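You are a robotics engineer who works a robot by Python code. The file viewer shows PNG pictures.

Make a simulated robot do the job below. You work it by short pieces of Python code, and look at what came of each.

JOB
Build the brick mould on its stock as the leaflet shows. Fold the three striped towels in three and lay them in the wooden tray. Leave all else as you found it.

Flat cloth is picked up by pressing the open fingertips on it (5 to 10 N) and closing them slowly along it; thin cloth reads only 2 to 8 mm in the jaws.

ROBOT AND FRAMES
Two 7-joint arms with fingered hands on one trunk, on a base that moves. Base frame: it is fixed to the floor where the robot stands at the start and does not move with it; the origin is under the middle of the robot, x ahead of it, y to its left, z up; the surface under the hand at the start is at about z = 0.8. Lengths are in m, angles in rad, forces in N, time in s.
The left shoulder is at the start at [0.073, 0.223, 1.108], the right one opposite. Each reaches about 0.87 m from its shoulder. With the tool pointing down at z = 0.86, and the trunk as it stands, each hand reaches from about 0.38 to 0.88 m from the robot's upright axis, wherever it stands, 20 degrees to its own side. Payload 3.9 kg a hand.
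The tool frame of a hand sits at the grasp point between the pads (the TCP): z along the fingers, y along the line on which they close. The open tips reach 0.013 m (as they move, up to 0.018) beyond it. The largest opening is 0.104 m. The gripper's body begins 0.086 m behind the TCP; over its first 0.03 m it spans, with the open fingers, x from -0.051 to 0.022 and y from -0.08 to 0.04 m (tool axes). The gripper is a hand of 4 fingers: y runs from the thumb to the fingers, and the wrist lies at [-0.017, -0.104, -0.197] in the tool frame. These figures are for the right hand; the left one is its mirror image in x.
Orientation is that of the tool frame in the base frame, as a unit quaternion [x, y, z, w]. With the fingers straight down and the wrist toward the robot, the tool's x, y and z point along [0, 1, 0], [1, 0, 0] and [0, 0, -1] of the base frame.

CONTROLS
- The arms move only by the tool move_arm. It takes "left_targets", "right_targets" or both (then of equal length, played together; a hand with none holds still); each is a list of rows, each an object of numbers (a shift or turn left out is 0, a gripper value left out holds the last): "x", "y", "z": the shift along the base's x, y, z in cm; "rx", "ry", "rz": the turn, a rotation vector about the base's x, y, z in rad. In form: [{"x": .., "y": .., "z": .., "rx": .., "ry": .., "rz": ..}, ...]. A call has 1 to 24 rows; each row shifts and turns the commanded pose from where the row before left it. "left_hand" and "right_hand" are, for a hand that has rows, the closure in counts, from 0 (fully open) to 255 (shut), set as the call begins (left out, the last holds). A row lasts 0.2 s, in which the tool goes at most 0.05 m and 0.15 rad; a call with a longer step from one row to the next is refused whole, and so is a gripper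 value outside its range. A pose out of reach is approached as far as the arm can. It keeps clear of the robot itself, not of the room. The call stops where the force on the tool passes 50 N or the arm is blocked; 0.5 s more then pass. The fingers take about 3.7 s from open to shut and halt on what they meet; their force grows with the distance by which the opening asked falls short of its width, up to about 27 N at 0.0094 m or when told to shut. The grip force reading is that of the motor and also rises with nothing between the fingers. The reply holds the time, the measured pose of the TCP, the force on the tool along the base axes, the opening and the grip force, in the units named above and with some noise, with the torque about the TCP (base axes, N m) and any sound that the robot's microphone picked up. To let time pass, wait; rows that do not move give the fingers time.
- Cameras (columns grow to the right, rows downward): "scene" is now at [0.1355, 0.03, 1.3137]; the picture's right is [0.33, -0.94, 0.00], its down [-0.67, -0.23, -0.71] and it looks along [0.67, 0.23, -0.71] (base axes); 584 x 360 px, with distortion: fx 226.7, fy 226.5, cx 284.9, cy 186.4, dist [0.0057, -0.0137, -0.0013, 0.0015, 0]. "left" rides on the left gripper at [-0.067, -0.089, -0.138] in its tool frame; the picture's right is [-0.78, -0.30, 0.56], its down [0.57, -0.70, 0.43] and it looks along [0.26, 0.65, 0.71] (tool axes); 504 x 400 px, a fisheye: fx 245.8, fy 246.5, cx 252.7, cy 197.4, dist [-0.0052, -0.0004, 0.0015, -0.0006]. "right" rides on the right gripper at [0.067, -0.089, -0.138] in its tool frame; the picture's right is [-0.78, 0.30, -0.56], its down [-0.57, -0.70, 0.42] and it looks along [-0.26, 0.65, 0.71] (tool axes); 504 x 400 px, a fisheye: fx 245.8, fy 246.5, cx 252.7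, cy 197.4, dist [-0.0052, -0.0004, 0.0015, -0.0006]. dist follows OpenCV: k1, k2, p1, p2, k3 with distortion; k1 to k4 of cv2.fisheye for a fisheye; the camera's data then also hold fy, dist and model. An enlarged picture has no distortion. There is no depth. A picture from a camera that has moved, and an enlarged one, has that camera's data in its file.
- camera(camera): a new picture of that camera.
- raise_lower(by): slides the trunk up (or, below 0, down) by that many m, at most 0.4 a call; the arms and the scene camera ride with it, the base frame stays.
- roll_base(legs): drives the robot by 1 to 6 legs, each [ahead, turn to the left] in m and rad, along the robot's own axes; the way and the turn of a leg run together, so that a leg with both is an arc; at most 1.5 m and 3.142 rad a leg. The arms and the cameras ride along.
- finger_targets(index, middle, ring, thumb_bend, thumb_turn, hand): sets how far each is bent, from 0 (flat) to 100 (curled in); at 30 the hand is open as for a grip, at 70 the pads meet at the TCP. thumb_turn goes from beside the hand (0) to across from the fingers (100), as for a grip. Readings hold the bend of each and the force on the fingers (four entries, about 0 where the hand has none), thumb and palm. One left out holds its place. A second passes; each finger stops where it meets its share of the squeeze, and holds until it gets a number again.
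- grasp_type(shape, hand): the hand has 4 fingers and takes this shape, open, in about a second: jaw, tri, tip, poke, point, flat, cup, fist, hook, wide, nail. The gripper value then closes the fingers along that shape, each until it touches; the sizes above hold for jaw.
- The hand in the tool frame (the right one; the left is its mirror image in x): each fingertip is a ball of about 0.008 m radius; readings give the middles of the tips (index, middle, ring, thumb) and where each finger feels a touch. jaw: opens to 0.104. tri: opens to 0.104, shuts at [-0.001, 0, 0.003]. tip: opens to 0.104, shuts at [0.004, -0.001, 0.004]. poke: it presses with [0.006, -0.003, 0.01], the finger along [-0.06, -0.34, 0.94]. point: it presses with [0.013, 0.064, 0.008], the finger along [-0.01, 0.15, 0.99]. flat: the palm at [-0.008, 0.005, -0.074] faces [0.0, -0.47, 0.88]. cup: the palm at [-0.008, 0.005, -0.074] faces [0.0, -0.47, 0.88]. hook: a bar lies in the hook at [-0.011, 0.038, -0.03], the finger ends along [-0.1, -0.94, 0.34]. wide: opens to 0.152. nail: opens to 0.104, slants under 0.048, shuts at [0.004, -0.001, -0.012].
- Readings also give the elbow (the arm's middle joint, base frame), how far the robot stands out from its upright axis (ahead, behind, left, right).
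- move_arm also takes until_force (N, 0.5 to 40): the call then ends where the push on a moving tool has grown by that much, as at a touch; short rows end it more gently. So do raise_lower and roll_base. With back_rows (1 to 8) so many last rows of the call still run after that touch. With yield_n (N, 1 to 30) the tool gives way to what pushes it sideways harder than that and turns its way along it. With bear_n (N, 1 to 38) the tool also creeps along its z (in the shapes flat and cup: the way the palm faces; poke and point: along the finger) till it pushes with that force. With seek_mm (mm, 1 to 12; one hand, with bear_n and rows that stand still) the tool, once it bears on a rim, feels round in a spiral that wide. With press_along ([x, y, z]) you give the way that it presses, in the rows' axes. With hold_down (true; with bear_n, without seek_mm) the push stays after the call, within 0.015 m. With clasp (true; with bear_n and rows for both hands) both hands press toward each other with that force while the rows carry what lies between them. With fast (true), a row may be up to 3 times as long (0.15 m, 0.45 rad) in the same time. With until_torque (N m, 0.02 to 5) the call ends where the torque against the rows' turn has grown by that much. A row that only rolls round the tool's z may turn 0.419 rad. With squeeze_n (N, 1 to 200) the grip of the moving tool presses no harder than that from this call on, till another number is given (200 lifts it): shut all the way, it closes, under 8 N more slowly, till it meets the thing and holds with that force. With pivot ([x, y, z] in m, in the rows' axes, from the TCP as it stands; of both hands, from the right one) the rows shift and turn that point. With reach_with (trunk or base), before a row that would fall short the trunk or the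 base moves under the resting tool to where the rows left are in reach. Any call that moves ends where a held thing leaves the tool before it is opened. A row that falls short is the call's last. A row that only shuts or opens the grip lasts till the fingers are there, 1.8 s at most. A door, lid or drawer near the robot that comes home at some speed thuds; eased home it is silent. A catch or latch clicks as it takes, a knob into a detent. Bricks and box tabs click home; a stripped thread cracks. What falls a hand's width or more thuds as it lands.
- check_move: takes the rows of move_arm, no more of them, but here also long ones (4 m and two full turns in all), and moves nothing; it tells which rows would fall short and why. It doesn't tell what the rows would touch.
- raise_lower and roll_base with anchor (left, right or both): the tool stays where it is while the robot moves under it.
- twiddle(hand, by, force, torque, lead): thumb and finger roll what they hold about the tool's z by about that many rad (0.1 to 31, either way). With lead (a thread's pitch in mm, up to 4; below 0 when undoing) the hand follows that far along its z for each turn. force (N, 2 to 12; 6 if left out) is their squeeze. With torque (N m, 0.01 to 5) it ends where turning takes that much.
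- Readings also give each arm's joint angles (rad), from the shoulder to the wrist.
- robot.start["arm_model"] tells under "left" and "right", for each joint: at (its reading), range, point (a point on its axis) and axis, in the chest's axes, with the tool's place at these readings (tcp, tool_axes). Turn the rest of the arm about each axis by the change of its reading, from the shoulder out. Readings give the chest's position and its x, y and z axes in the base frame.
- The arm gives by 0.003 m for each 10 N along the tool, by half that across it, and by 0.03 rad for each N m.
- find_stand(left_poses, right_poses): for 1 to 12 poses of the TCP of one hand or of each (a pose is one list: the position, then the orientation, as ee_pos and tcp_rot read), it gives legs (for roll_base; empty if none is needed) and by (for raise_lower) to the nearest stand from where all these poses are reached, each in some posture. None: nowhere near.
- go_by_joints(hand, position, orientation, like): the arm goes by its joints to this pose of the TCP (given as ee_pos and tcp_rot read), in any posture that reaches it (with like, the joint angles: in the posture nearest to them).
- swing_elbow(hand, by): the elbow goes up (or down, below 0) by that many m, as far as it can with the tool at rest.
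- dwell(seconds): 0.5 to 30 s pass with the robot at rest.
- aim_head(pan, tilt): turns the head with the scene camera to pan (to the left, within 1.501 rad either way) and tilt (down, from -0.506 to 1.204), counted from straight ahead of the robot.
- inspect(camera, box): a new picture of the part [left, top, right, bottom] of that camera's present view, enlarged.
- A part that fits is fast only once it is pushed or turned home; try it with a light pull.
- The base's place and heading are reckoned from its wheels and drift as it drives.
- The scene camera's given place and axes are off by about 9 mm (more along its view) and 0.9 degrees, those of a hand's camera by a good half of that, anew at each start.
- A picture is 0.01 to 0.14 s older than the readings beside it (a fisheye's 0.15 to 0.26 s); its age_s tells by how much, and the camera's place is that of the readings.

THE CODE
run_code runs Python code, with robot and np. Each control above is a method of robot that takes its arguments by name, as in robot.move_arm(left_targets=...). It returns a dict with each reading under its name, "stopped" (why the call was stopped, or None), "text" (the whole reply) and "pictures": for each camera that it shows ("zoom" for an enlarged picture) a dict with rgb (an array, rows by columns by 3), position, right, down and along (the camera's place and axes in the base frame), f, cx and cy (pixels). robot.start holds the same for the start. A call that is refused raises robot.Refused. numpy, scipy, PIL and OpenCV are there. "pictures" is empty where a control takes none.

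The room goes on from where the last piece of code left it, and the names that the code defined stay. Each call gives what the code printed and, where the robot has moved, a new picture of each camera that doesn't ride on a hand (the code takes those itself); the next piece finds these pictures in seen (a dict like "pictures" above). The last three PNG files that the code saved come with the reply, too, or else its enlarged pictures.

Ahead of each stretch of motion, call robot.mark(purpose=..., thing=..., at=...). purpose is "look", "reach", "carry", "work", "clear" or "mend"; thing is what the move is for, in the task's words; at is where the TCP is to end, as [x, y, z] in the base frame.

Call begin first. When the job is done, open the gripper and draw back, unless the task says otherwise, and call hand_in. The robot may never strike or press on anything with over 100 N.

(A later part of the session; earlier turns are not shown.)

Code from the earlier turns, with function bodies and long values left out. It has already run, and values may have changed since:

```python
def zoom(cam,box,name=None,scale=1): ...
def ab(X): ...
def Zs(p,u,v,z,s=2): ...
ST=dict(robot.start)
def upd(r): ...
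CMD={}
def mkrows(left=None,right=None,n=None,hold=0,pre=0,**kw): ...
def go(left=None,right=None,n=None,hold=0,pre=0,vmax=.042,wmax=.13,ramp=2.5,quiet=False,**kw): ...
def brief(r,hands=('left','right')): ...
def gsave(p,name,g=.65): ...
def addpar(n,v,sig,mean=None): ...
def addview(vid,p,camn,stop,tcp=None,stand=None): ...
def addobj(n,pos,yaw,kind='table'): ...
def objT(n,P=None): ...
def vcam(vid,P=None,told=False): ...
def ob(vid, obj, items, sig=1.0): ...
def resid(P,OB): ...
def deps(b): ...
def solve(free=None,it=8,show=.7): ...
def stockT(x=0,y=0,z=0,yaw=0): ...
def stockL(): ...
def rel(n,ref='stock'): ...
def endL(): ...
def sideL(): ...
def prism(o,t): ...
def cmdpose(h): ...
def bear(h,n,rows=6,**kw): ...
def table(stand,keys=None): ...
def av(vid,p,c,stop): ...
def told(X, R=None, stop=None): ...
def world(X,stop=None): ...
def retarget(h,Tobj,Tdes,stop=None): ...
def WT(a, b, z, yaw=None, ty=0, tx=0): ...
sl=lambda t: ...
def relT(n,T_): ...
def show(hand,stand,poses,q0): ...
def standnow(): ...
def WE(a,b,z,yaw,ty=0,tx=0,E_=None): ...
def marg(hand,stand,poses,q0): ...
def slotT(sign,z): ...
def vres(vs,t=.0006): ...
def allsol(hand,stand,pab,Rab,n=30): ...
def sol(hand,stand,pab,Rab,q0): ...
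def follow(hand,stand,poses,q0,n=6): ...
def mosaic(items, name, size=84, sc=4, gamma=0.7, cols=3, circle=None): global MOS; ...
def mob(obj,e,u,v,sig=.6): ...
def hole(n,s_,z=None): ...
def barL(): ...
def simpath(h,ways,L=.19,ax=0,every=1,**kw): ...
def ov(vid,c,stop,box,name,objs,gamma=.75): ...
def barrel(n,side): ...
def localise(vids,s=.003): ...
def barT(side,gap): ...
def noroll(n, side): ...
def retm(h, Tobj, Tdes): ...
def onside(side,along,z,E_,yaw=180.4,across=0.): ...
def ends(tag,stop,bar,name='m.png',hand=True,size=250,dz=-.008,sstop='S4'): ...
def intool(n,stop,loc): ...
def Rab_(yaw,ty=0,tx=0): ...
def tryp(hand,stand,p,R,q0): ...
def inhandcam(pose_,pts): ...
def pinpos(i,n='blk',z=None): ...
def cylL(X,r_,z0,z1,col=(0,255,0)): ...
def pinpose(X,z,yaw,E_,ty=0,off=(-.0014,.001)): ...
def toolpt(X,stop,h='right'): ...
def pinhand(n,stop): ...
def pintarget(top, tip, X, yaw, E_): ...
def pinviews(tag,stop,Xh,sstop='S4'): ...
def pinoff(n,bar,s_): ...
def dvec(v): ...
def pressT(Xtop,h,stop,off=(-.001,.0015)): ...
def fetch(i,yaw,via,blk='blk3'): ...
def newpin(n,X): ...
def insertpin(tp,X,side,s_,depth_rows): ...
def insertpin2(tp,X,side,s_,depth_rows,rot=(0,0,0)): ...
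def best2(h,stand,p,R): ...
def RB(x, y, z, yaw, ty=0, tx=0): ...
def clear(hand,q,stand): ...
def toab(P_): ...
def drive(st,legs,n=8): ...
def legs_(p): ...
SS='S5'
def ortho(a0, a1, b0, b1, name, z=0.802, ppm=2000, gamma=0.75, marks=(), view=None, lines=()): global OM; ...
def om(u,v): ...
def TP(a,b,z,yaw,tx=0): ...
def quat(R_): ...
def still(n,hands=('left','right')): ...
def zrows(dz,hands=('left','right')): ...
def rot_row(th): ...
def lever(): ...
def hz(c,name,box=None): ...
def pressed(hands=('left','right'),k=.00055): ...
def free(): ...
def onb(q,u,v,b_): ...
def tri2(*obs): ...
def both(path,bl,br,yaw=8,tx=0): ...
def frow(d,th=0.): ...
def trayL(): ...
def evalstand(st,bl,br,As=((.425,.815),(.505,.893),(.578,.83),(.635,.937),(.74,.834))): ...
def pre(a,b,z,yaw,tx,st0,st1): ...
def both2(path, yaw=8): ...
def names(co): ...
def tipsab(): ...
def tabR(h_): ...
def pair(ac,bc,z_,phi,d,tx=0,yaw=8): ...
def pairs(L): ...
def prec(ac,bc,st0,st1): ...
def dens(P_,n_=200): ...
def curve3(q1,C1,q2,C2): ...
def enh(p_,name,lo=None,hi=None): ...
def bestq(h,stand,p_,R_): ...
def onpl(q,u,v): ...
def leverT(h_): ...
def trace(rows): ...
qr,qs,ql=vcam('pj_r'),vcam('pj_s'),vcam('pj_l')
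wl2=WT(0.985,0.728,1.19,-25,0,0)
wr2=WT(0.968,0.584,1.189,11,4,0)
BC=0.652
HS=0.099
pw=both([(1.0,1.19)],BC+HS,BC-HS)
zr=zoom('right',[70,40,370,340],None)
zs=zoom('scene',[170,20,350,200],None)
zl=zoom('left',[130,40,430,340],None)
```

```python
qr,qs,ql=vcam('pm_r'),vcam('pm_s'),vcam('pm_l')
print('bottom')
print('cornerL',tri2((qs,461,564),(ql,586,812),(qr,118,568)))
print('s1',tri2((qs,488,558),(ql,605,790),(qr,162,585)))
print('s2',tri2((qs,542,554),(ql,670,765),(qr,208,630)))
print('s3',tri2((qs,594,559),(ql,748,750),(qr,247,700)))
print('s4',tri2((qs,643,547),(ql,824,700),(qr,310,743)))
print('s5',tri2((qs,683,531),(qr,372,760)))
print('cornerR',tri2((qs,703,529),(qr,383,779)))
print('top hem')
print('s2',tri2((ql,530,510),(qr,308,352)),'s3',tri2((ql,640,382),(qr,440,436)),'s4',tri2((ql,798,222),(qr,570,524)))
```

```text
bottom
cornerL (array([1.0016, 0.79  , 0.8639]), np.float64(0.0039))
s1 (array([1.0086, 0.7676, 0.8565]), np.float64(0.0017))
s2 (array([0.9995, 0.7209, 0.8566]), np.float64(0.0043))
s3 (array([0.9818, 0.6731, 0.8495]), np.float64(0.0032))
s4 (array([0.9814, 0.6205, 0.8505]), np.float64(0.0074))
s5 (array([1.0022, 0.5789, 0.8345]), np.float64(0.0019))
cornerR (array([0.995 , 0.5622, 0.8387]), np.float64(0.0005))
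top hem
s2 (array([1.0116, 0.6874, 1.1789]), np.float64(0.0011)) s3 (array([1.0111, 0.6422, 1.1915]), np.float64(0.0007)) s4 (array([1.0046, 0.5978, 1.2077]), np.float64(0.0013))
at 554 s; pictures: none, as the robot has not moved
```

```python
ZL,ZR=-0.011,0.011
pw=both([(1.007,1.158),(0.982,1.143),(0.94,1.118),(0.81,0.985),(0.722,0.897)],BC+HS+0.002,BC-HS+0.002)
rows=mkrows(vmax=0.026,**pw); print(len(rows['left_targets']))
ck=robot.check_move(**rows)['text']; print(ck.split('\n')[0])
if ck.startswith('every row'):
    robot.mark(purpose='work',thing='purple striped towel, lay it out',at=[float(v) for v in pw['left'][-1][0]])
    r=go(vmax=0.026,**pw)
    tipsab()
    zr=zoom('right',[70,40,370,340],None); zl=zoom('left',[130,40,430,340],None)
    av('pn_r',zr,'right','R50'); av('pn_l',zl,'left','L50')
    gsave(zr,'pn_r.png'); gsave(zl,'pn_l.png')
    ortho(0.66,1.06,0.46,0.86,'pn_o.png',z=0.804)
```

```text
19
every row is in reach
t 559.1 stopped: None
  left pos [0.5425, 0.9104, 0.885] F [0.0, 0.0, -0.1] M [0.01, 0.0, 0.0] open 0.0 grip 22.2 ff [0.1, 0.1, 0.0, 0.1, 0.0, 0.0]
  right pos [0.5869, 0.7158, 0.9077] F [0.5, -0.2, 0.4] M [0.03, 0.09, 0.04] open 0.0 grip 20.0 ff [0.1, 0.1, 0.1, 0.0, 0.1, 0.0]
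left [[0.7266, 0.7462, 0.8808], [0.7215, 0.765, 0.8833], [0.7214, 0.785, 0.9486], [0.7168, 0.7558, 0.8824]]
right [[0.7209, 0.5626, 0.9043], [0.7219, 0.5438, 0.9043], [0.7205, 0.5252, 0.972], [0.712, 0.5535, 0.9043]]
at 559 s; pictures: scene, pn_r.png, pn_l.png, pn_o.png
```

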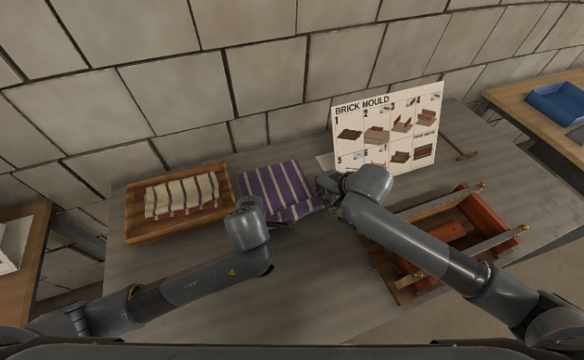

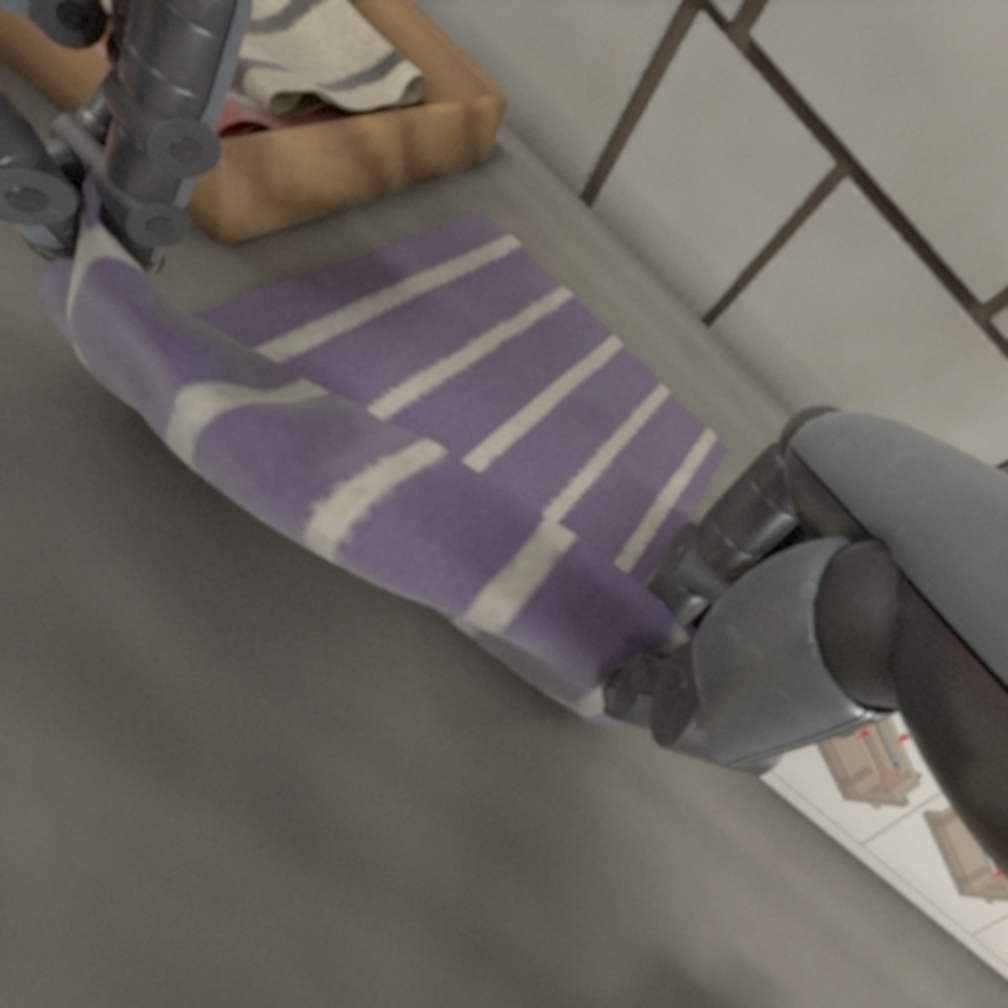

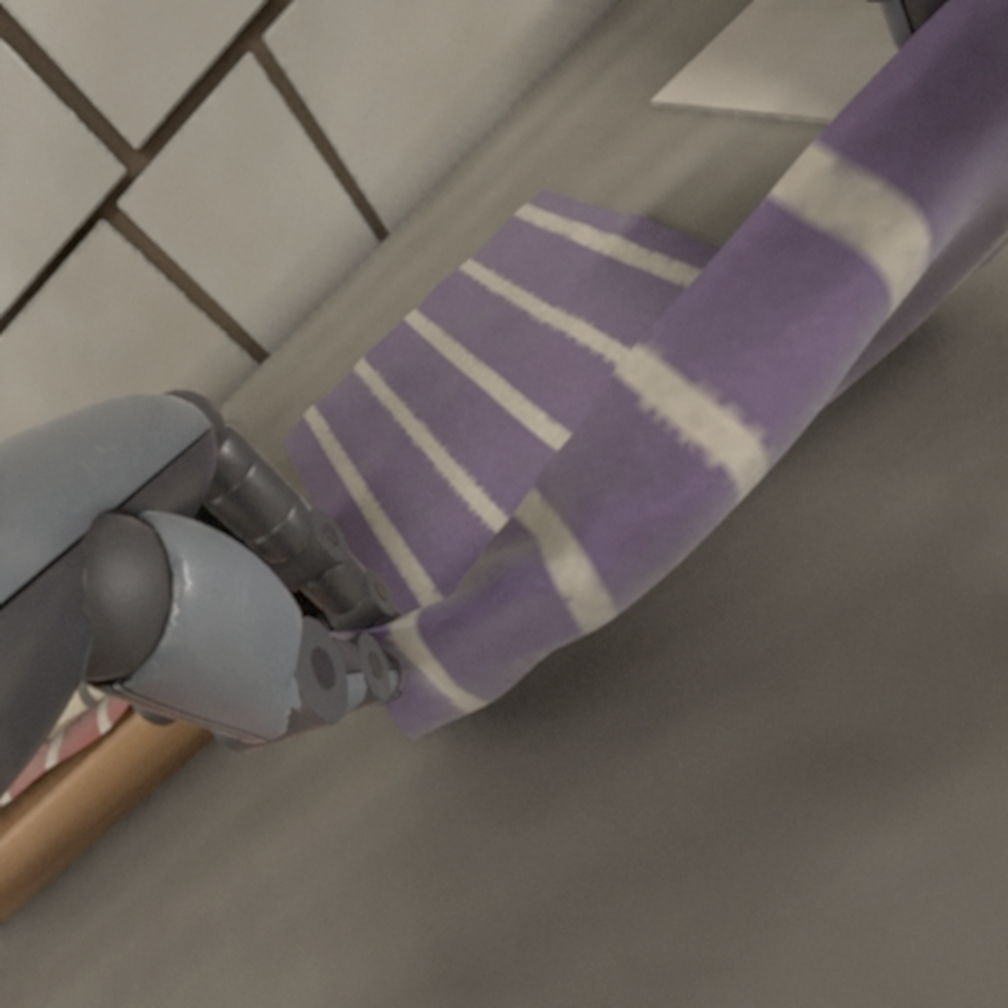

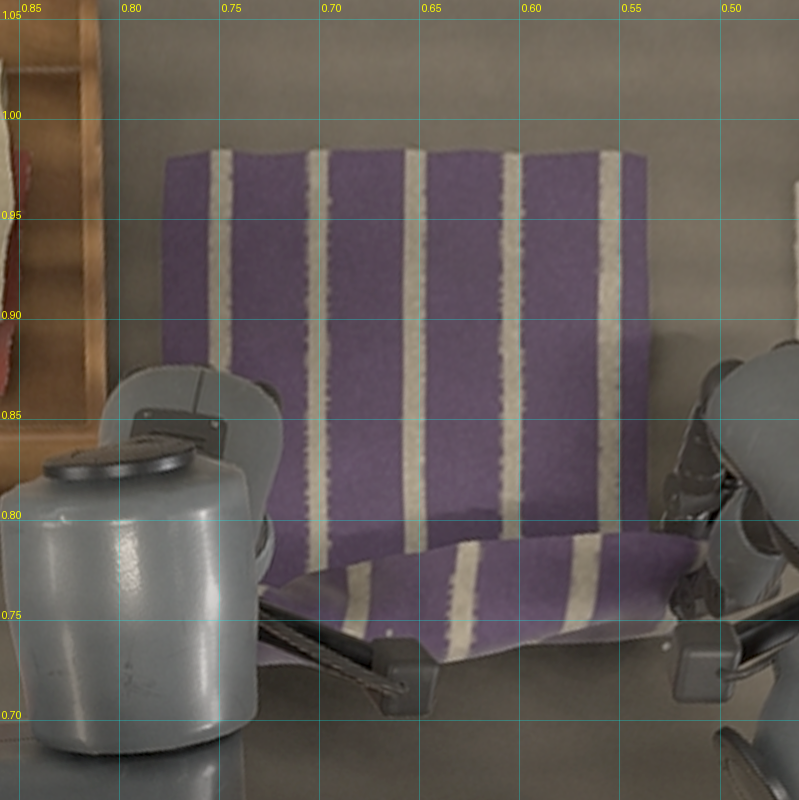

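```python
print(np.round(Rab_(0,0,20),3))
print('elbows',ab(world(np.array(ST['left_elbow']))),ab(world(np.array(ST['right_elbow']))),ST['left_joint angles'],ST['right_joint angles'])
sg=1 if Rab_(0,0,20)[0,2]>0 else -1   # +: fingers point away from the robot
print('sg',sg)
fl=[TP(0.745,0.755,0.884,-8,0),TP(0.78,0.757,0.867,-8,4*sg),TP(0.797,0.757,0.848,-8,8*sg),TP(0.791,0.757,0.829,-8,8*sg)]
fr=[TP(0.75,0.556,0.904,8,-3*sg),TP(0.786,0.556,0.881,8,-9*sg),TP(0.806,0.556,0.853,8,-15*sg),TP(0.812,0.556,0.831,8,-20*sg)]
simpath('left',fl,L=0.0,every=2); simpath('right',fr,L=0.0,every=2)
rows=mkrows(left=fl,right=fr,vmax=0.02); print(len(rows['left_targets'])); print(robot.check_move(**rows)['text'])
trace(rows)
```

```text
[[ 0.     0.94  -0.342]
 [ 1.     0.     0.   ]
 [ 0.    -0.342 -0.94 ]]
elbows [0.5478 1.1216 1.0408] [0.2985 0.3872 1.0852] [0.171, 0.585, -1.058, 2.124, -0.208, -1.539, 1.382] [0.187, 0.813, -0.747, 2.145, 0.379, -1.073, 0.564]
sg -1
rows 5
[0.733 0.754 0.885] leaf 0.303 m 0.43 [0.275 0.301 0.098] e 0.000 [ 0.14  0.52 -0.99  2.08 -0.22 -1.52  1.3 ]
[0.788 0.757 0.861] leaf 0.296 m 0.60 [0.272 0.249 0.069] e 0.000 [ 0.12  0.47 -0.9   1.91 -0.31 -1.32  1.25]
[0.791 0.757 0.829] leaf 0.295 m 0.71 [0.271 0.247 0.035] e 0.000 [ 0.06  0.42 -0.88  1.8  -0.44 -1.2   1.28]
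rows 6
[0.733 0.555 0.907] leaf 0.131 m 0.42 [0.083 0.301 0.12 ] e 0.000 [ 0.25  0.81 -0.76  2.1   0.42 -1.08  0.56]
[0.783 0.556 0.884] leaf 0.101 m 0.68 [0.056 0.247 0.091] e 0.000 [ 0.5   0.71 -0.88  1.83  0.58 -1.13  0.54]
[0.811 0.556 0.839] leaf 0.095 m 0.87 [0.047 0.211 0.039] e 0.000 [ 0.7   0.59 -1.01  1.51  0.76 -1.14  0.49]
[0.812 0.556 0.831] leaf 0.096 m 0.87 [0.047 0.208 0.029] e 0.000 [ 0.73  0.58 -1.05  1.45  0.8  -1.13  0.48]
9
every row is in reach
left fingertips at the last pose, as now bent (base frame): [[0.616, 0.924, 0.824], [0.607, 0.941, 0.827], [0.593, 0.959, 0.891], [0.604, 0.931, 0.825]]
right fingertips at the last pose, as now bent (base frame): [[0.672, 0.744, 0.827], [0.678, 0.727, 0.828], [0.702, 0.716, 0.892], [0.666, 0.733, 0.831]]
[0.722 0.755 0.885] [0.721 0.555 0.908] sep 0.201 cams 0.094 knuckles 0.168
[0.727 0.755 0.885] [0.727 0.555 0.907] sep 0.201 cams 0.094 knuckles 0.168
[0.738 0.756 0.884] [0.74  0.556 0.906] sep 0.201 cams 0.095 knuckles 0.168
[0.753 0.757 0.881] [0.757 0.556 0.901] sep 0.202 cams 0.097 knuckles 0.169
[0.767 0.758 0.875] [0.773 0.556 0.891] sep 0.203 cams 0.101 knuckles 0.169
[0.78  0.759 0.866] [0.786 0.556 0.879] sep 0.203 cams 0.105 knuckles 0.170
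[0.792 0.759 0.857] [0.798 0.556 0.865] sep 0.203 cams 0.111 knuckles 0.171
[0.797 0.759 0.843] [0.806 0.556 0.849] sep 0.203 cams 0.120 knuckles 0.172
[0.794 0.759 0.832] [0.81  0.556 0.836] sep 0.203 cams 0.128 knuckles 0.174
[0.791 0.759 0.828] [0.811 0.556 0.831] sep 0.204 cams 0.132 knuckles 0.175
at 559 s; pictures: scene
```

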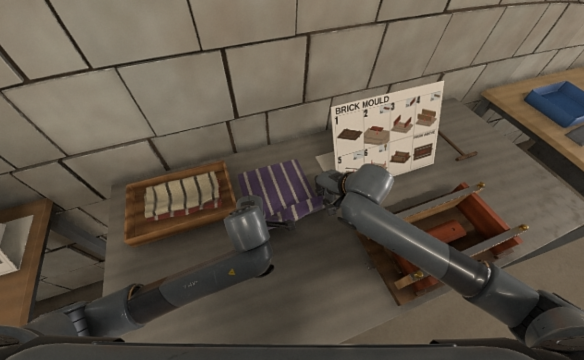

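```python
robot.mark(purpose='work',thing='purple striped towel, first fold',at=[float(v) for v in fl[-1][0]])
r=go(left=fl,right=fr,vmax=0.02)
tipsab()
zr=zoom('right',[70,40,370,340],None); zl=zoom('left',[130,40,430,340],None)
av('po_r',zr,'right','R50'); av('po_l',zl,'left','L50')
gsave(zr,'po_r.png'); gsave(zl,'po_l.png')
ortho(0.66,1.06,0.46,0.86,'po_o.png',z=0.812)
```

```text
t 561.4 stopped: None
  left pos [0.6096, 0.9303, 0.8281] F [0.0, -0.1, 0.3] M [0.02, 0.04, 0.0] open 0.0 grip 22.6 ff [0.0, 0.0, 0.1, 0.0, 0.0, 0.1]
  right pos [0.6746, 0.7378, 0.831] F [0.9, 1.2, 0.4] M [-0.18, 0.13, 0.0] open 0.0 grip 20.4 ff [0.0, 0.0, 0.0, 0.0, 0.1, 0.0]
left [[0.797, 0.7502, 0.8247], [0.7916, 0.769, 0.8261], [0.7822, 0.79, 0.8904], [0.7871, 0.7597, 0.8247]]
right [[0.81, 0.5638, 0.8274], [0.8113, 0.545, 0.828], [0.8331, 0.5299, 0.893], [0.8018, 0.5548, 0.8309]]
at 561 s; pictures: scene, po_r.png, po_l.png, po_o.png
```

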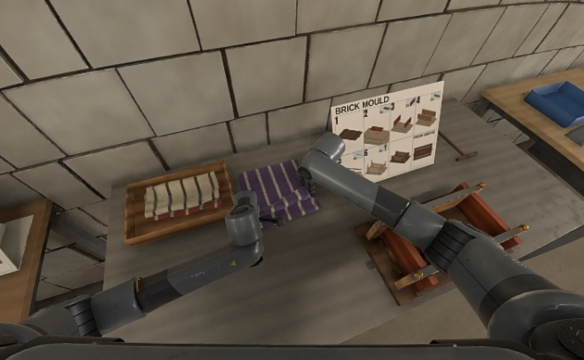

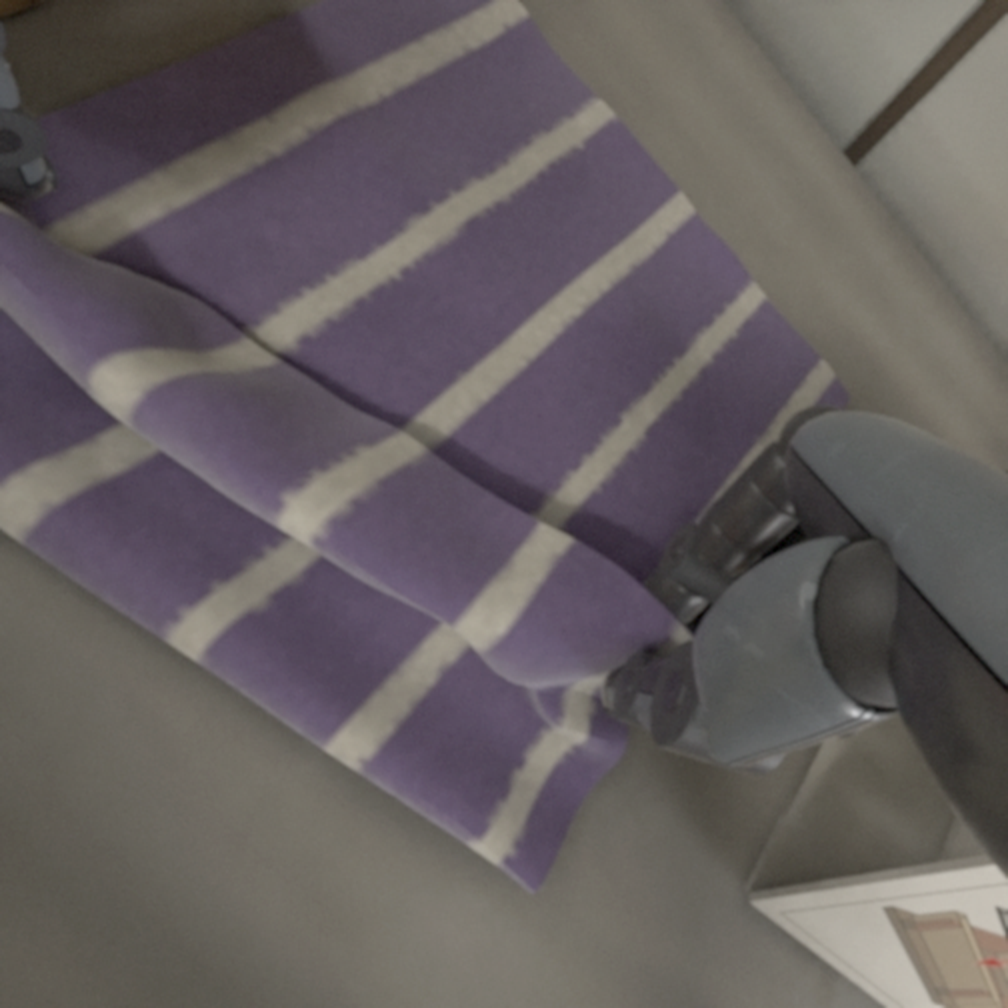

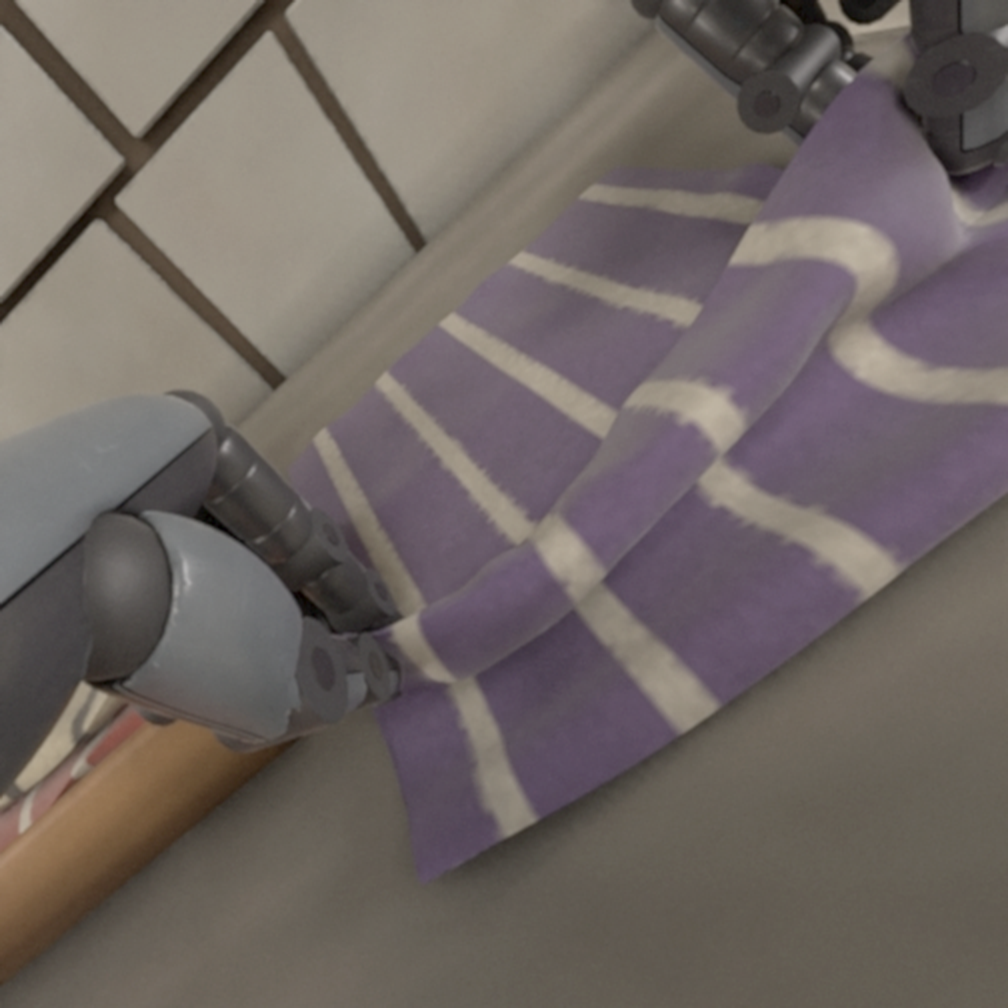

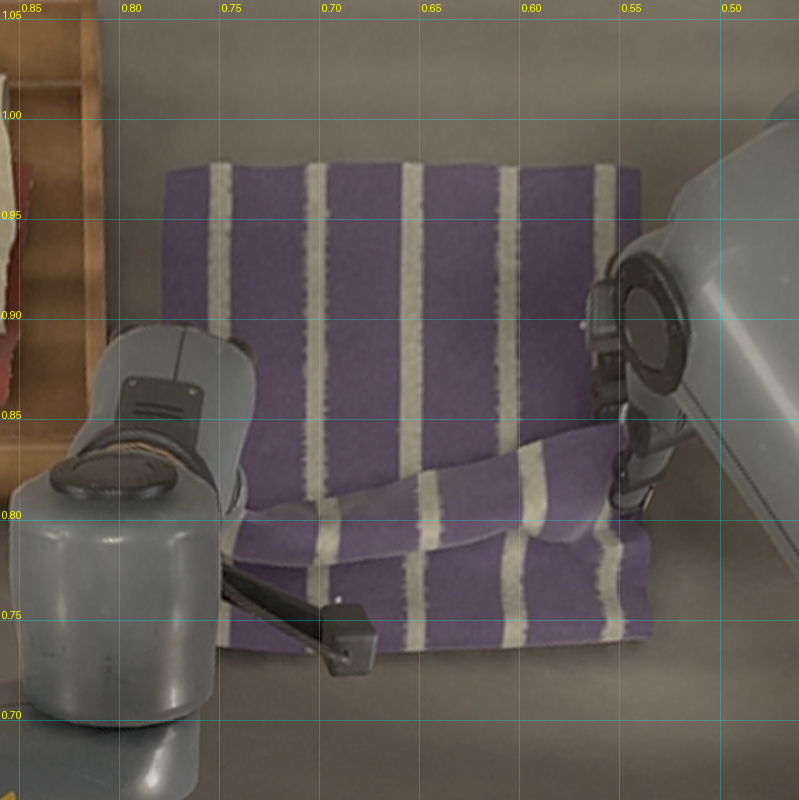

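```python
robot.mark(purpose='clear',thing='purple striped towel, first fold',at=[float(v) for v in TP(0.825,0.757,0.85,-8,0)[0]])
ol=[TP(0.806,0.757,0.833,-8,-4),TP(0.825,0.757,0.85,-8,0)]
orr=[TP(0.83,0.558,0.836,8,16),TP(0.848,0.56,0.856,8,8)]
r=go(left=ol,right=orr,pre=5,vmax=0.012,left_hand=155,right_hand=155)
tipsab()
zr=zoom('right',[70,90,370,390],None); zl=zoom('left',[130,90,430,390],None)
av('pp_r',zr,'right','R50'); av('pp_l',zl,'left','L50')
gsave(zr,'pp_r.png'); gsave(zl,'pp_l.png')
ortho(0.66,1.06,0.46,0.86,'pp_o.png',z=0.812)
```

```text
t 564.7 stopped: None
  left pos [0.6429, 0.9384, 0.8494] F [0.1, -0.2, 0.2] M [0.03, 0.03, 0.01] open 0.0414 grip 0.1 ff [0.0, 0.1, 0.0, 0.0, 0.0, 0.0]
  right pos [0.7087, 0.7493, 0.8556] F [0.6, 0.3, 0.3] M [-0.06, 0.1, 0.01] open 0.04 grip 0.0 ff [0.1, 0.1, 0.1, 0.1, 0.0, 0.0]
left [[0.8524, 0.7465, 0.8448], [0.8551, 0.7658, 0.8454], [0.8239, 0.7894, 0.9035], [0.7978, 0.7627, 0.8463]]
right [[0.8734, 0.5725, 0.8483], [0.8761, 0.553, 0.8476], [0.8517, 0.5296, 0.9111], [0.8168, 0.555, 0.8565]]
at 565 s; pictures: scene, pp_r.png, pp_l.png, pp_o.png
```

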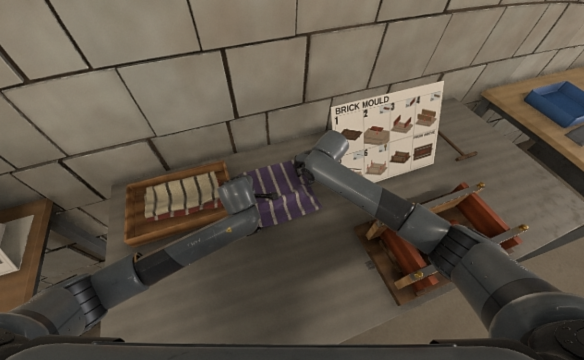

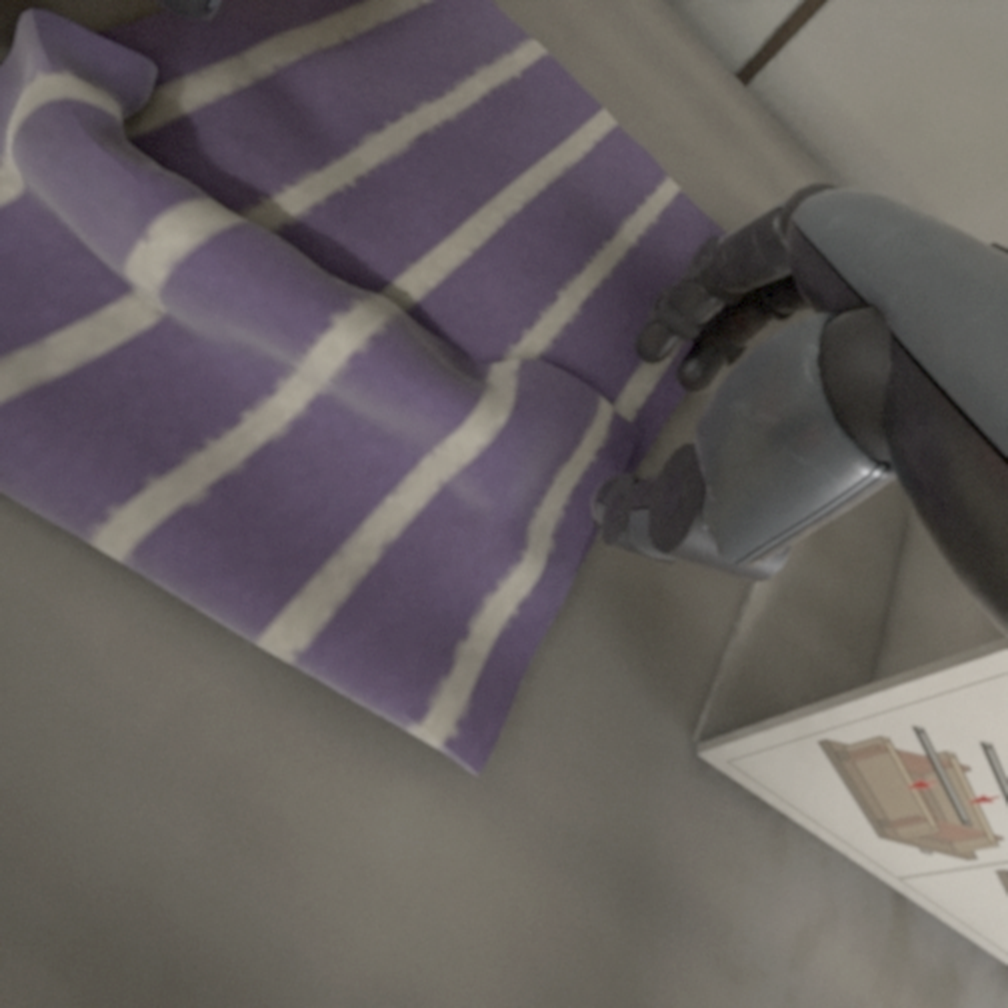

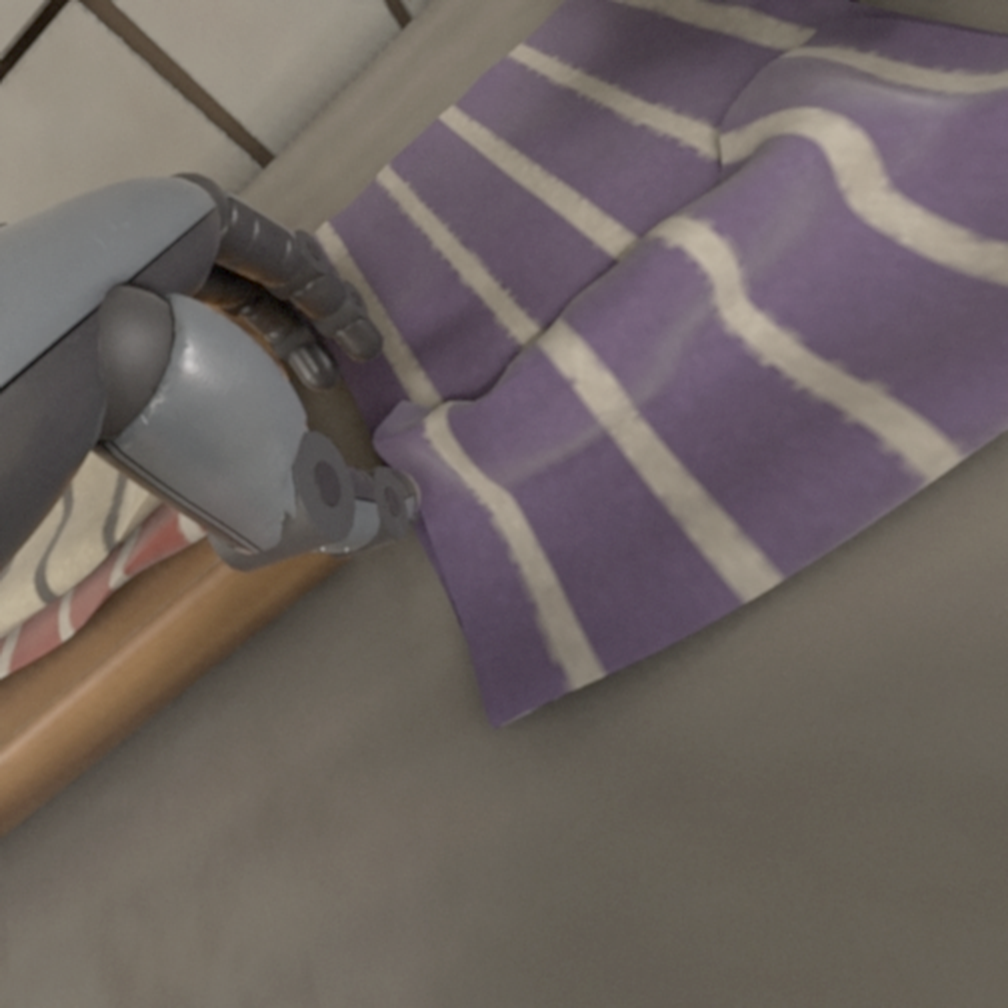

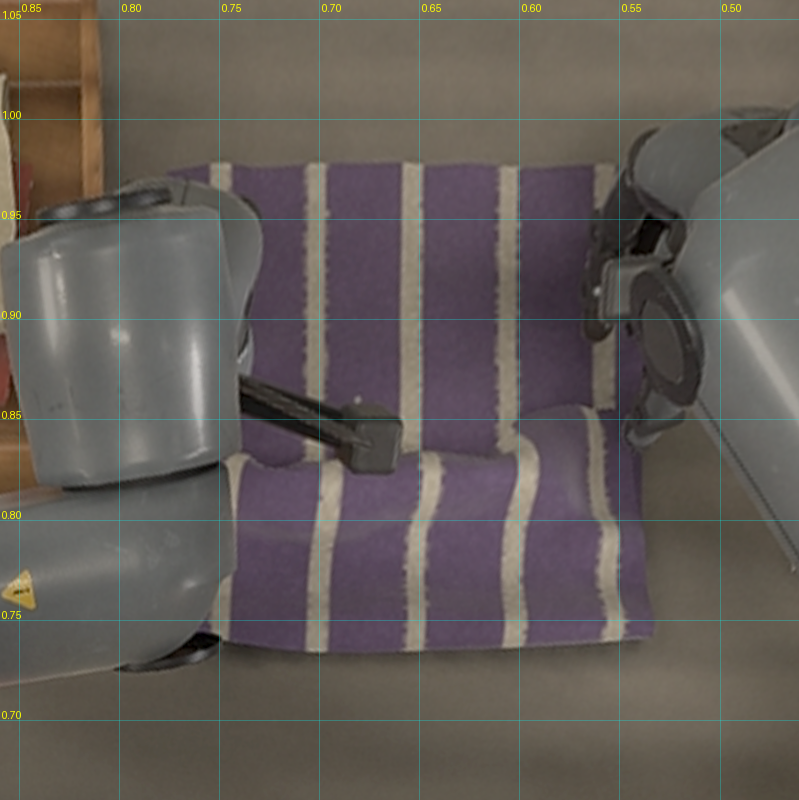

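```python
qr,ql=vcam('pp_r'),vcam('pp_l')
for z_ in (0.808,0.813,0.818):
    print(z_,'L s1',Zs(ql,587,682,z_),'s2',Zs(ql,762,592,z_),'s3',Zs(ql,946,468,z_),'corner',Zs(ql,497,727,z_))
    print(z_,'R s5',Zs(qr,430,738,z_),'s4',Zs(qr,276,652,z_),'s3',Zs(qr,110,552,z_),'corner',Zs(qr,478,773,z_))
print('s3 edge',tri2((ql,946,468),(qr,110,552)))
print('left arch',curve3(ql,[(447,403),(432,422),(455,462),(495,497),(525,555),(560,635)],qr,[(120,115),(90,92),(55,83),(22,110),(5,160),(8,190)]))
print('s2',curve3(ql,[(548,330),(580,375),(622,420),(680,495),(740,570)],qr,[(235,215),(190,213),(150,250),(140,295),(60,345),(0,380)]))
print('s3',curve3(ql,[(655,232),(700,235),(728,285),(750,325),(830,380),(946,468)],qr,[(385,300),(345,330),(315,370),(280,410),(200,465),(110,552)]))
```

```text
0.808 L s1 [0.5745 0.8837 0.808 ] s2 [0.5811 0.8332 0.808 ] s3 [0.5921 0.784  0.808 ] corner [0.571  0.9133 0.808 ]
0.808 R s5 [0.618  0.6882 0.808 ] s4 [0.6061 0.738  0.808 ] s3 [0.596  0.7858 0.808 ] corner [0.6209 0.6694 0.808 ]
0.813 L s1 [0.5746 0.8823 0.813 ] s2 [0.5809 0.8333 0.813 ] s3 [0.5916 0.7855 0.813 ] corner [0.5711 0.9111 0.813 ]
0.813 R s5 [0.6186 0.69   0.813 ] s4 [0.607  0.7386 0.813 ] s3 [0.597  0.7852 0.813 ] corner [0.6213 0.6717 0.813 ]
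0.818 L s1 [0.5746 0.881  0.818 ] s2 [0.5807 0.8333 0.818 ] s3 [0.5911 0.7869 0.818 ] corner [0.5712 0.9089 0.818 ]
0.818 R s5 [0.6191 0.6918 0.818 ] s4 [0.6078 0.7391 0.818 ] s3 [0.5981 0.7845 0.818 ] corner [0.6218 0.674  0.818 ]
s3 edge (array([0.739 , 0.6501, 0.8064]), np.float64(0.0021))
left arch [([0.823, 0.737, 0.825], 0.0), ([0.826, 0.748, 0.818], 0.0), ([0.805, 0.746, 0.824], 0.0), ([0.794, 0.746, 0.806], 0.0001), ([0.789, 0.758, 0.776], 0.0073), ([0.777, 0.766, 0.764], 0.0196)]
s2 [([0.811, 0.696, 0.842], 0.0), ([0.798, 0.697, 0.832], 0.0001), ([0.788, 0.697, 0.812], 0.0001), ([0.763, 0.699, 0.811], 0.0), ([0.75, 0.703, 0.796], 0.0073)]
s3 [([0.82, 0.65, 0.831], 0.0), ([0.806, 0.647, 0.84], 0.0001), ([0.797, 0.648, 0.822], 0.0), ([0.789, 0.649, 0.808], 0.0), ([0.764, 0.651, 0.815], 0.0001), ([0.739, 0.65, 0.806], 0.0021)]
at 565 s; pictures: none, as the robot has not moved
```

```python
for nm,q,u,v in (('L s1',ql,587,682),('L s2',ql,762,592),('L cor',ql,497,727),('R s5',qr,430,738),('R s4',qr,276,652),('R cor',qr,478,773)):
    print(nm,np.round(ab(Zs(q,u,v,0.810)),4))
ZL=ZR=0
pl_=[TP(0.80,0.753,0.868,-8,0),TP(0.757,0.748,0.856,-8,-3),TP(0.749,0.747,0.835,-8,-3.5),TP(0.748,0.747,0.8165,-8,-3.5)]
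pr_=[TP(0.815,0.559,0.868,8,3),TP(0.762,0.558,0.856,8,-3),TP(0.754,0.558,0.835,8,-3.5),TP(0.753,0.558,0.8165,8,-3.5)]
rows=mkrows(left=pl_,right=pr_,vmax=0.022); print(len(rows['left_targets'])); print(robot.check_move(**rows)['text'])
simpath('left',pl_,L=0.0,every=3); simpath('right',pr_,L=0.0,every=3)
```

```text
L s1 [0.7397 0.7503 0.81  ]
L s2 [0.736  0.7001 0.81  ]
L cor [0.7421 0.7797 0.81  ]
R s5 [0.7436 0.5513 0.81  ]
R s4 [0.7419 0.602  0.81  ]
R cor [0.7426 0.5325 0.81  ]
8
every row is in reach
left fingertips at the last pose, as now bent (base frame): [[0.599, 0.904, 0.814], [0.597, 0.924, 0.814], [0.557, 0.939, 0.87], [0.541, 0.908, 0.811]]
right fingertips at the last pose, as now bent (base frame): [[0.641, 0.745, 0.814], [0.647, 0.726, 0.814], [0.618, 0.694, 0.87], [0.589, 0.715, 0.811]]
rows 5
[0.817 0.756 0.859] leaf 0.294 m 0.65 [0.263 0.217 0.072] e 0.000 [ 0.3   0.57 -0.95  1.86 -0.05 -1.35  1.3 ]
[0.748 0.747 0.829] leaf 0.288 m 0.64 [0.263 0.287 0.038] e 0.000 [ 0.08  0.45 -0.98  1.87 -0.37 -1.32  1.33]
[0.748 0.747 0.816] leaf 0.287 m 0.69 [0.262 0.288 0.026] e 0.000 [ 0.05  0.42 -0.96  1.83 -0.4  -1.28  1.31]
rows 6
[0.839 0.56  0.861] leaf 0.101 m 0.95 [0.048 0.192 0.07 ] e 0.000 [ 0.58  0.55 -0.87  1.56  0.57 -1.05  0.45]
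[0.758 0.558 0.85 ] leaf 0.104 m 0.62 [0.06  0.278 0.059] e 0.000 [ 0.25  0.74 -0.85  1.89  0.29 -0.85  0.6 ]
[0.753 0.558 0.816] leaf 0.100 m 0.71 [0.057 0.283 0.026] e 0.000 [ 0.22  0.7  -0.88  1.81  0.24 -0.77  0.6 ]
at 565 s; pictures: scene
```

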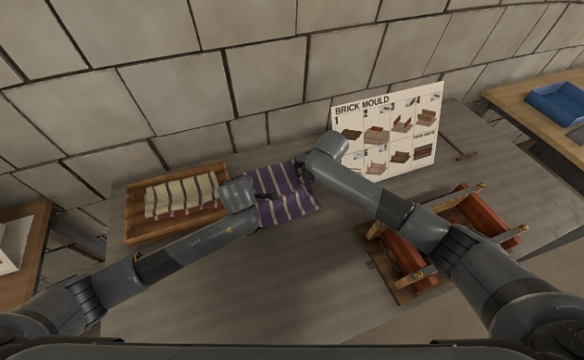

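```python
pl_=[TP(0.80,0.753,0.868,-8,0),TP(0.758,0.748,0.856,-8,-3),TP(0.751,0.747,0.835,-8,-3.5),TP(0.750,0.747,0.817,-8,-3.5)]
pr_=[TP(0.815,0.559,0.868,8,3),TP(0.762,0.558,0.856,8,-3),TP(0.754,0.557,0.835,8,-3.5),TP(0.753,0.557,0.817,8,-3.5)]
robot.mark(purpose='reach',thing='purple striped towel, folded edge',at=[float(v) for v in pl_[-1][0]])
r=go(left=pl_,right=pr_,vmax=0.02,hold=2)
tipsab()
zr=zoom('right',[150,150,330,330],None); zl=zoom('left',[170,150,350,330],None)
av('pq_r',zr,'right','R50'); av('pq_l',zl,'left','L50')
gsave(zr,'pq_r.png'); gsave(zl,'pq_l.png')
```

```text
t 567.0 stopped: None
  left pos [0.5715, 0.9112, 0.8162] F [0.0, -0.1, 0.0] M [0.02, 0.0, 0.01] open 0.0414 grip 0.1 ff [0.0, 0.0, 0.1, 0.0, 0.0, 0.0]
  right pos [0.6171, 0.7256, 0.8168] F [0.4, -0.4, 0.6] M [0.02, 0.1, 0.04] open 0.04 grip 0.1 ff [0.0, 0.1, 0.1, 0.1, 0.0, 0.1]
  > left_mean force: [0.14, -0.13, -0.07]
  > right_mean force: [0.48, -0.25, 0.34]
left [[0.7769, 0.7364, 0.8133], [0.7795, 0.7556, 0.8139], [0.7448, 0.7796, 0.8698], [0.7224, 0.7525, 0.8114]]
right [[0.7797, 0.5704, 0.8151], [0.7825, 0.551, 0.8143], [0.7464, 0.5255, 0.871], [0.7226, 0.553, 0.8116]]
at 567 s; pictures: scene, pq_r.png, pq_l.png
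```

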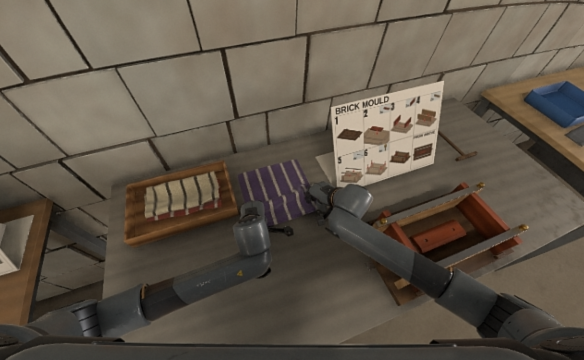

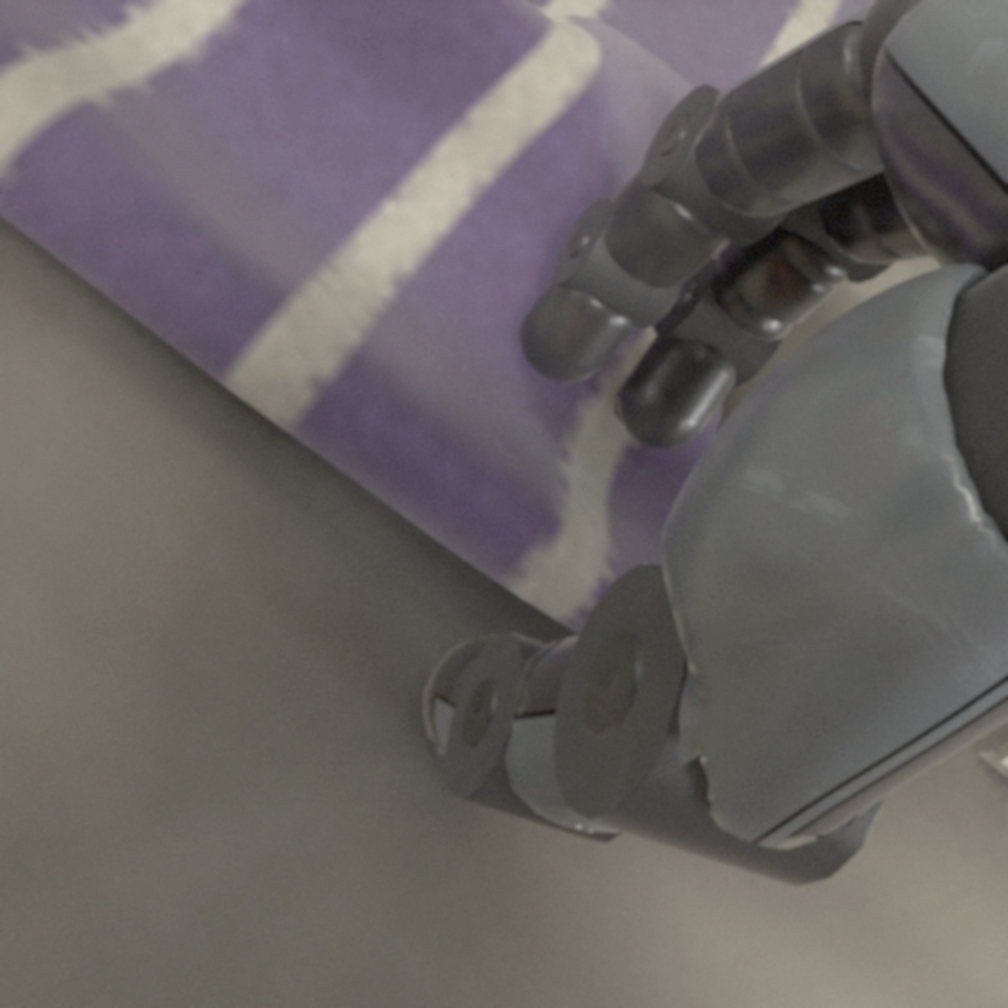

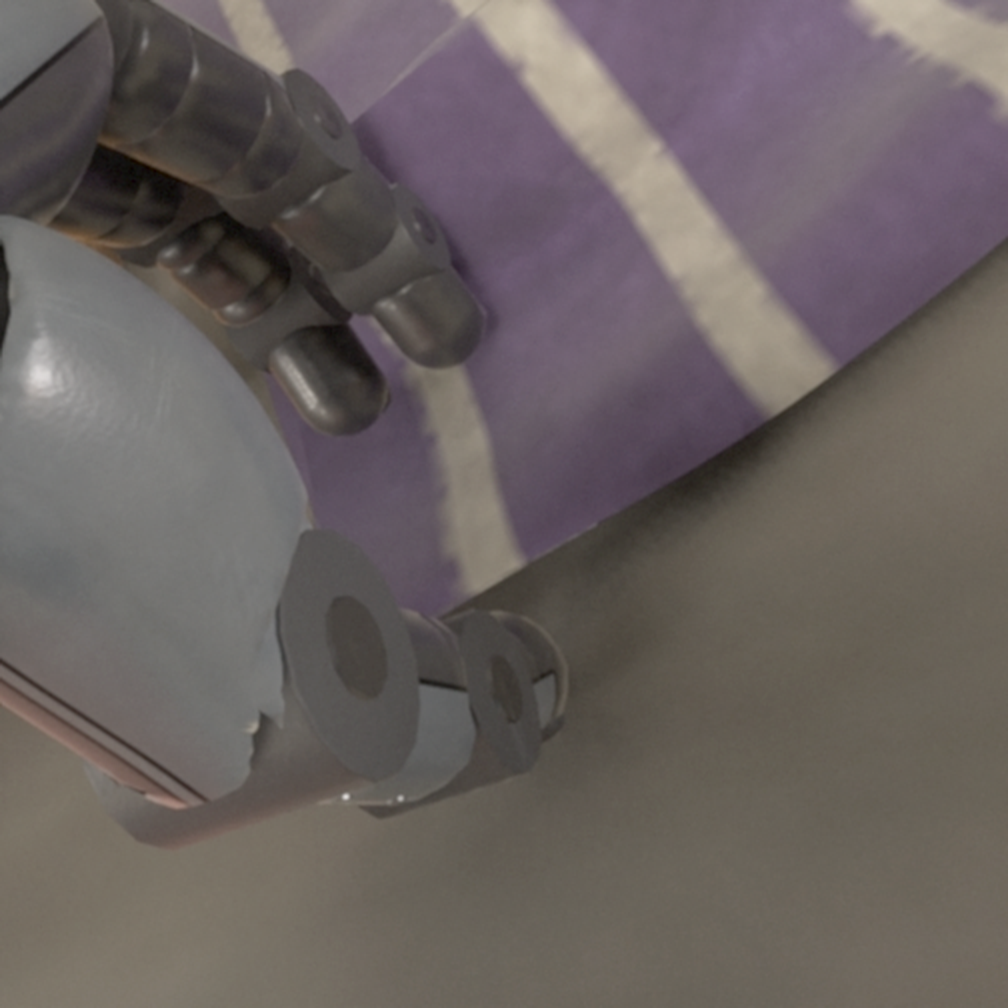

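```python
qr2,ql2=vcam('pq_r'),vcam('pq_l')
print('s1',tri2((ql,587,682),(ql2,497,580)),'s2',tri2((ql,762,592),(ql2,805,395)))
print('s5',tri2((qr,430,738),(qr2,540,603)),'s4',tri2((qr,276,652),(qr2,258,407)))
for z_ in (0.806,0.812,0.818):
    print(z_,np.round(ab(Zs(ql2,497,580,z_)),4),np.round(ab(Zs(qr2,540,603,z_)),4))
```

```text
s1 (array([0.7401, 0.7513, 0.8038]), np.float64(0.0007)) s2 (array([0.7364, 0.6995, 0.7975]), np.float64(0.0004))
s5 (array([0.7431, 0.5508, 0.807 ]), np.float64(0.0005)) s4 (array([0.7409, 0.6012, 0.8044]), np.float64(0.0004))
0.806 [0.7387 0.7497 0.806 ] [0.7437 0.5509 0.806 ]
0.812 [0.7347 0.7473 0.812 ] [0.7401 0.5533 0.812 ]
0.818 [0.7307 0.7449 0.818 ] [0.7364 0.5557 0.818 ]
at 567 s; pictures: none, as the robot has not moved
```

```python
robot.mark(purpose='reach',thing='purple striped towel, folded edge',at=[float(v) for v in pl_[-1][0]])
rw=[{'z':-0.12}]+[{}]*8
r=robot.move_arm(left_targets=rw,right_targets=rw,left_hand=255,right_hand=255,squeeze_n=20); upd(r); brief(r); CMD.clear()
tipsab()
zr=zoom('right',[130,130,330,330],None); zl=zoom('left',[170,130,370,330],None)
av('pr_r',zr,'right','R50'); av('pr_l',zl,'left','L50')
gsave(zr,'pr_r.png'); gsave(zl,'pr_l.png')
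ortho(0.66,1.06,0.46,0.86,'pr_o.png',z=0.808)
```

```text
t 569.3 stopped: None
  left pos [0.5712, 0.9109, 0.8162] F [-0.2, -1.1, 1.8] M [0.01, 0.02, 0.03] open 0.0 grip 19.8 ff [0.0, 0.0, 0.1, 0.1, 0.1, 0.0]
  right pos [0.6168, 0.7261, 0.8169] F [-0.1, 0.2, 3.9] M [0.03, 0.08, 0.05] open 0.0 grip 20.3 ff [0.0, 0.0, 0.0, 0.1, 0.0, 0.0]
  > left_mean force: [0.03, -0.19, 0.45]
  > right_mean force: [0.04, -0.13, 2.99]
left [[0.7536, 0.7402, 0.8107], [0.7541, 0.7587, 0.8127], [0.7441, 0.7797, 0.8732], [0.7398, 0.7496, 0.8118]]
right [[0.7557, 0.5655, 0.8124], [0.7586, 0.5478, 0.8131], [0.7462, 0.5268, 0.8731], [0.7429, 0.5565, 0.8129]]
at 569 s; pictures: scene, pr_r.png, pr_l.png, pr_o.png
```

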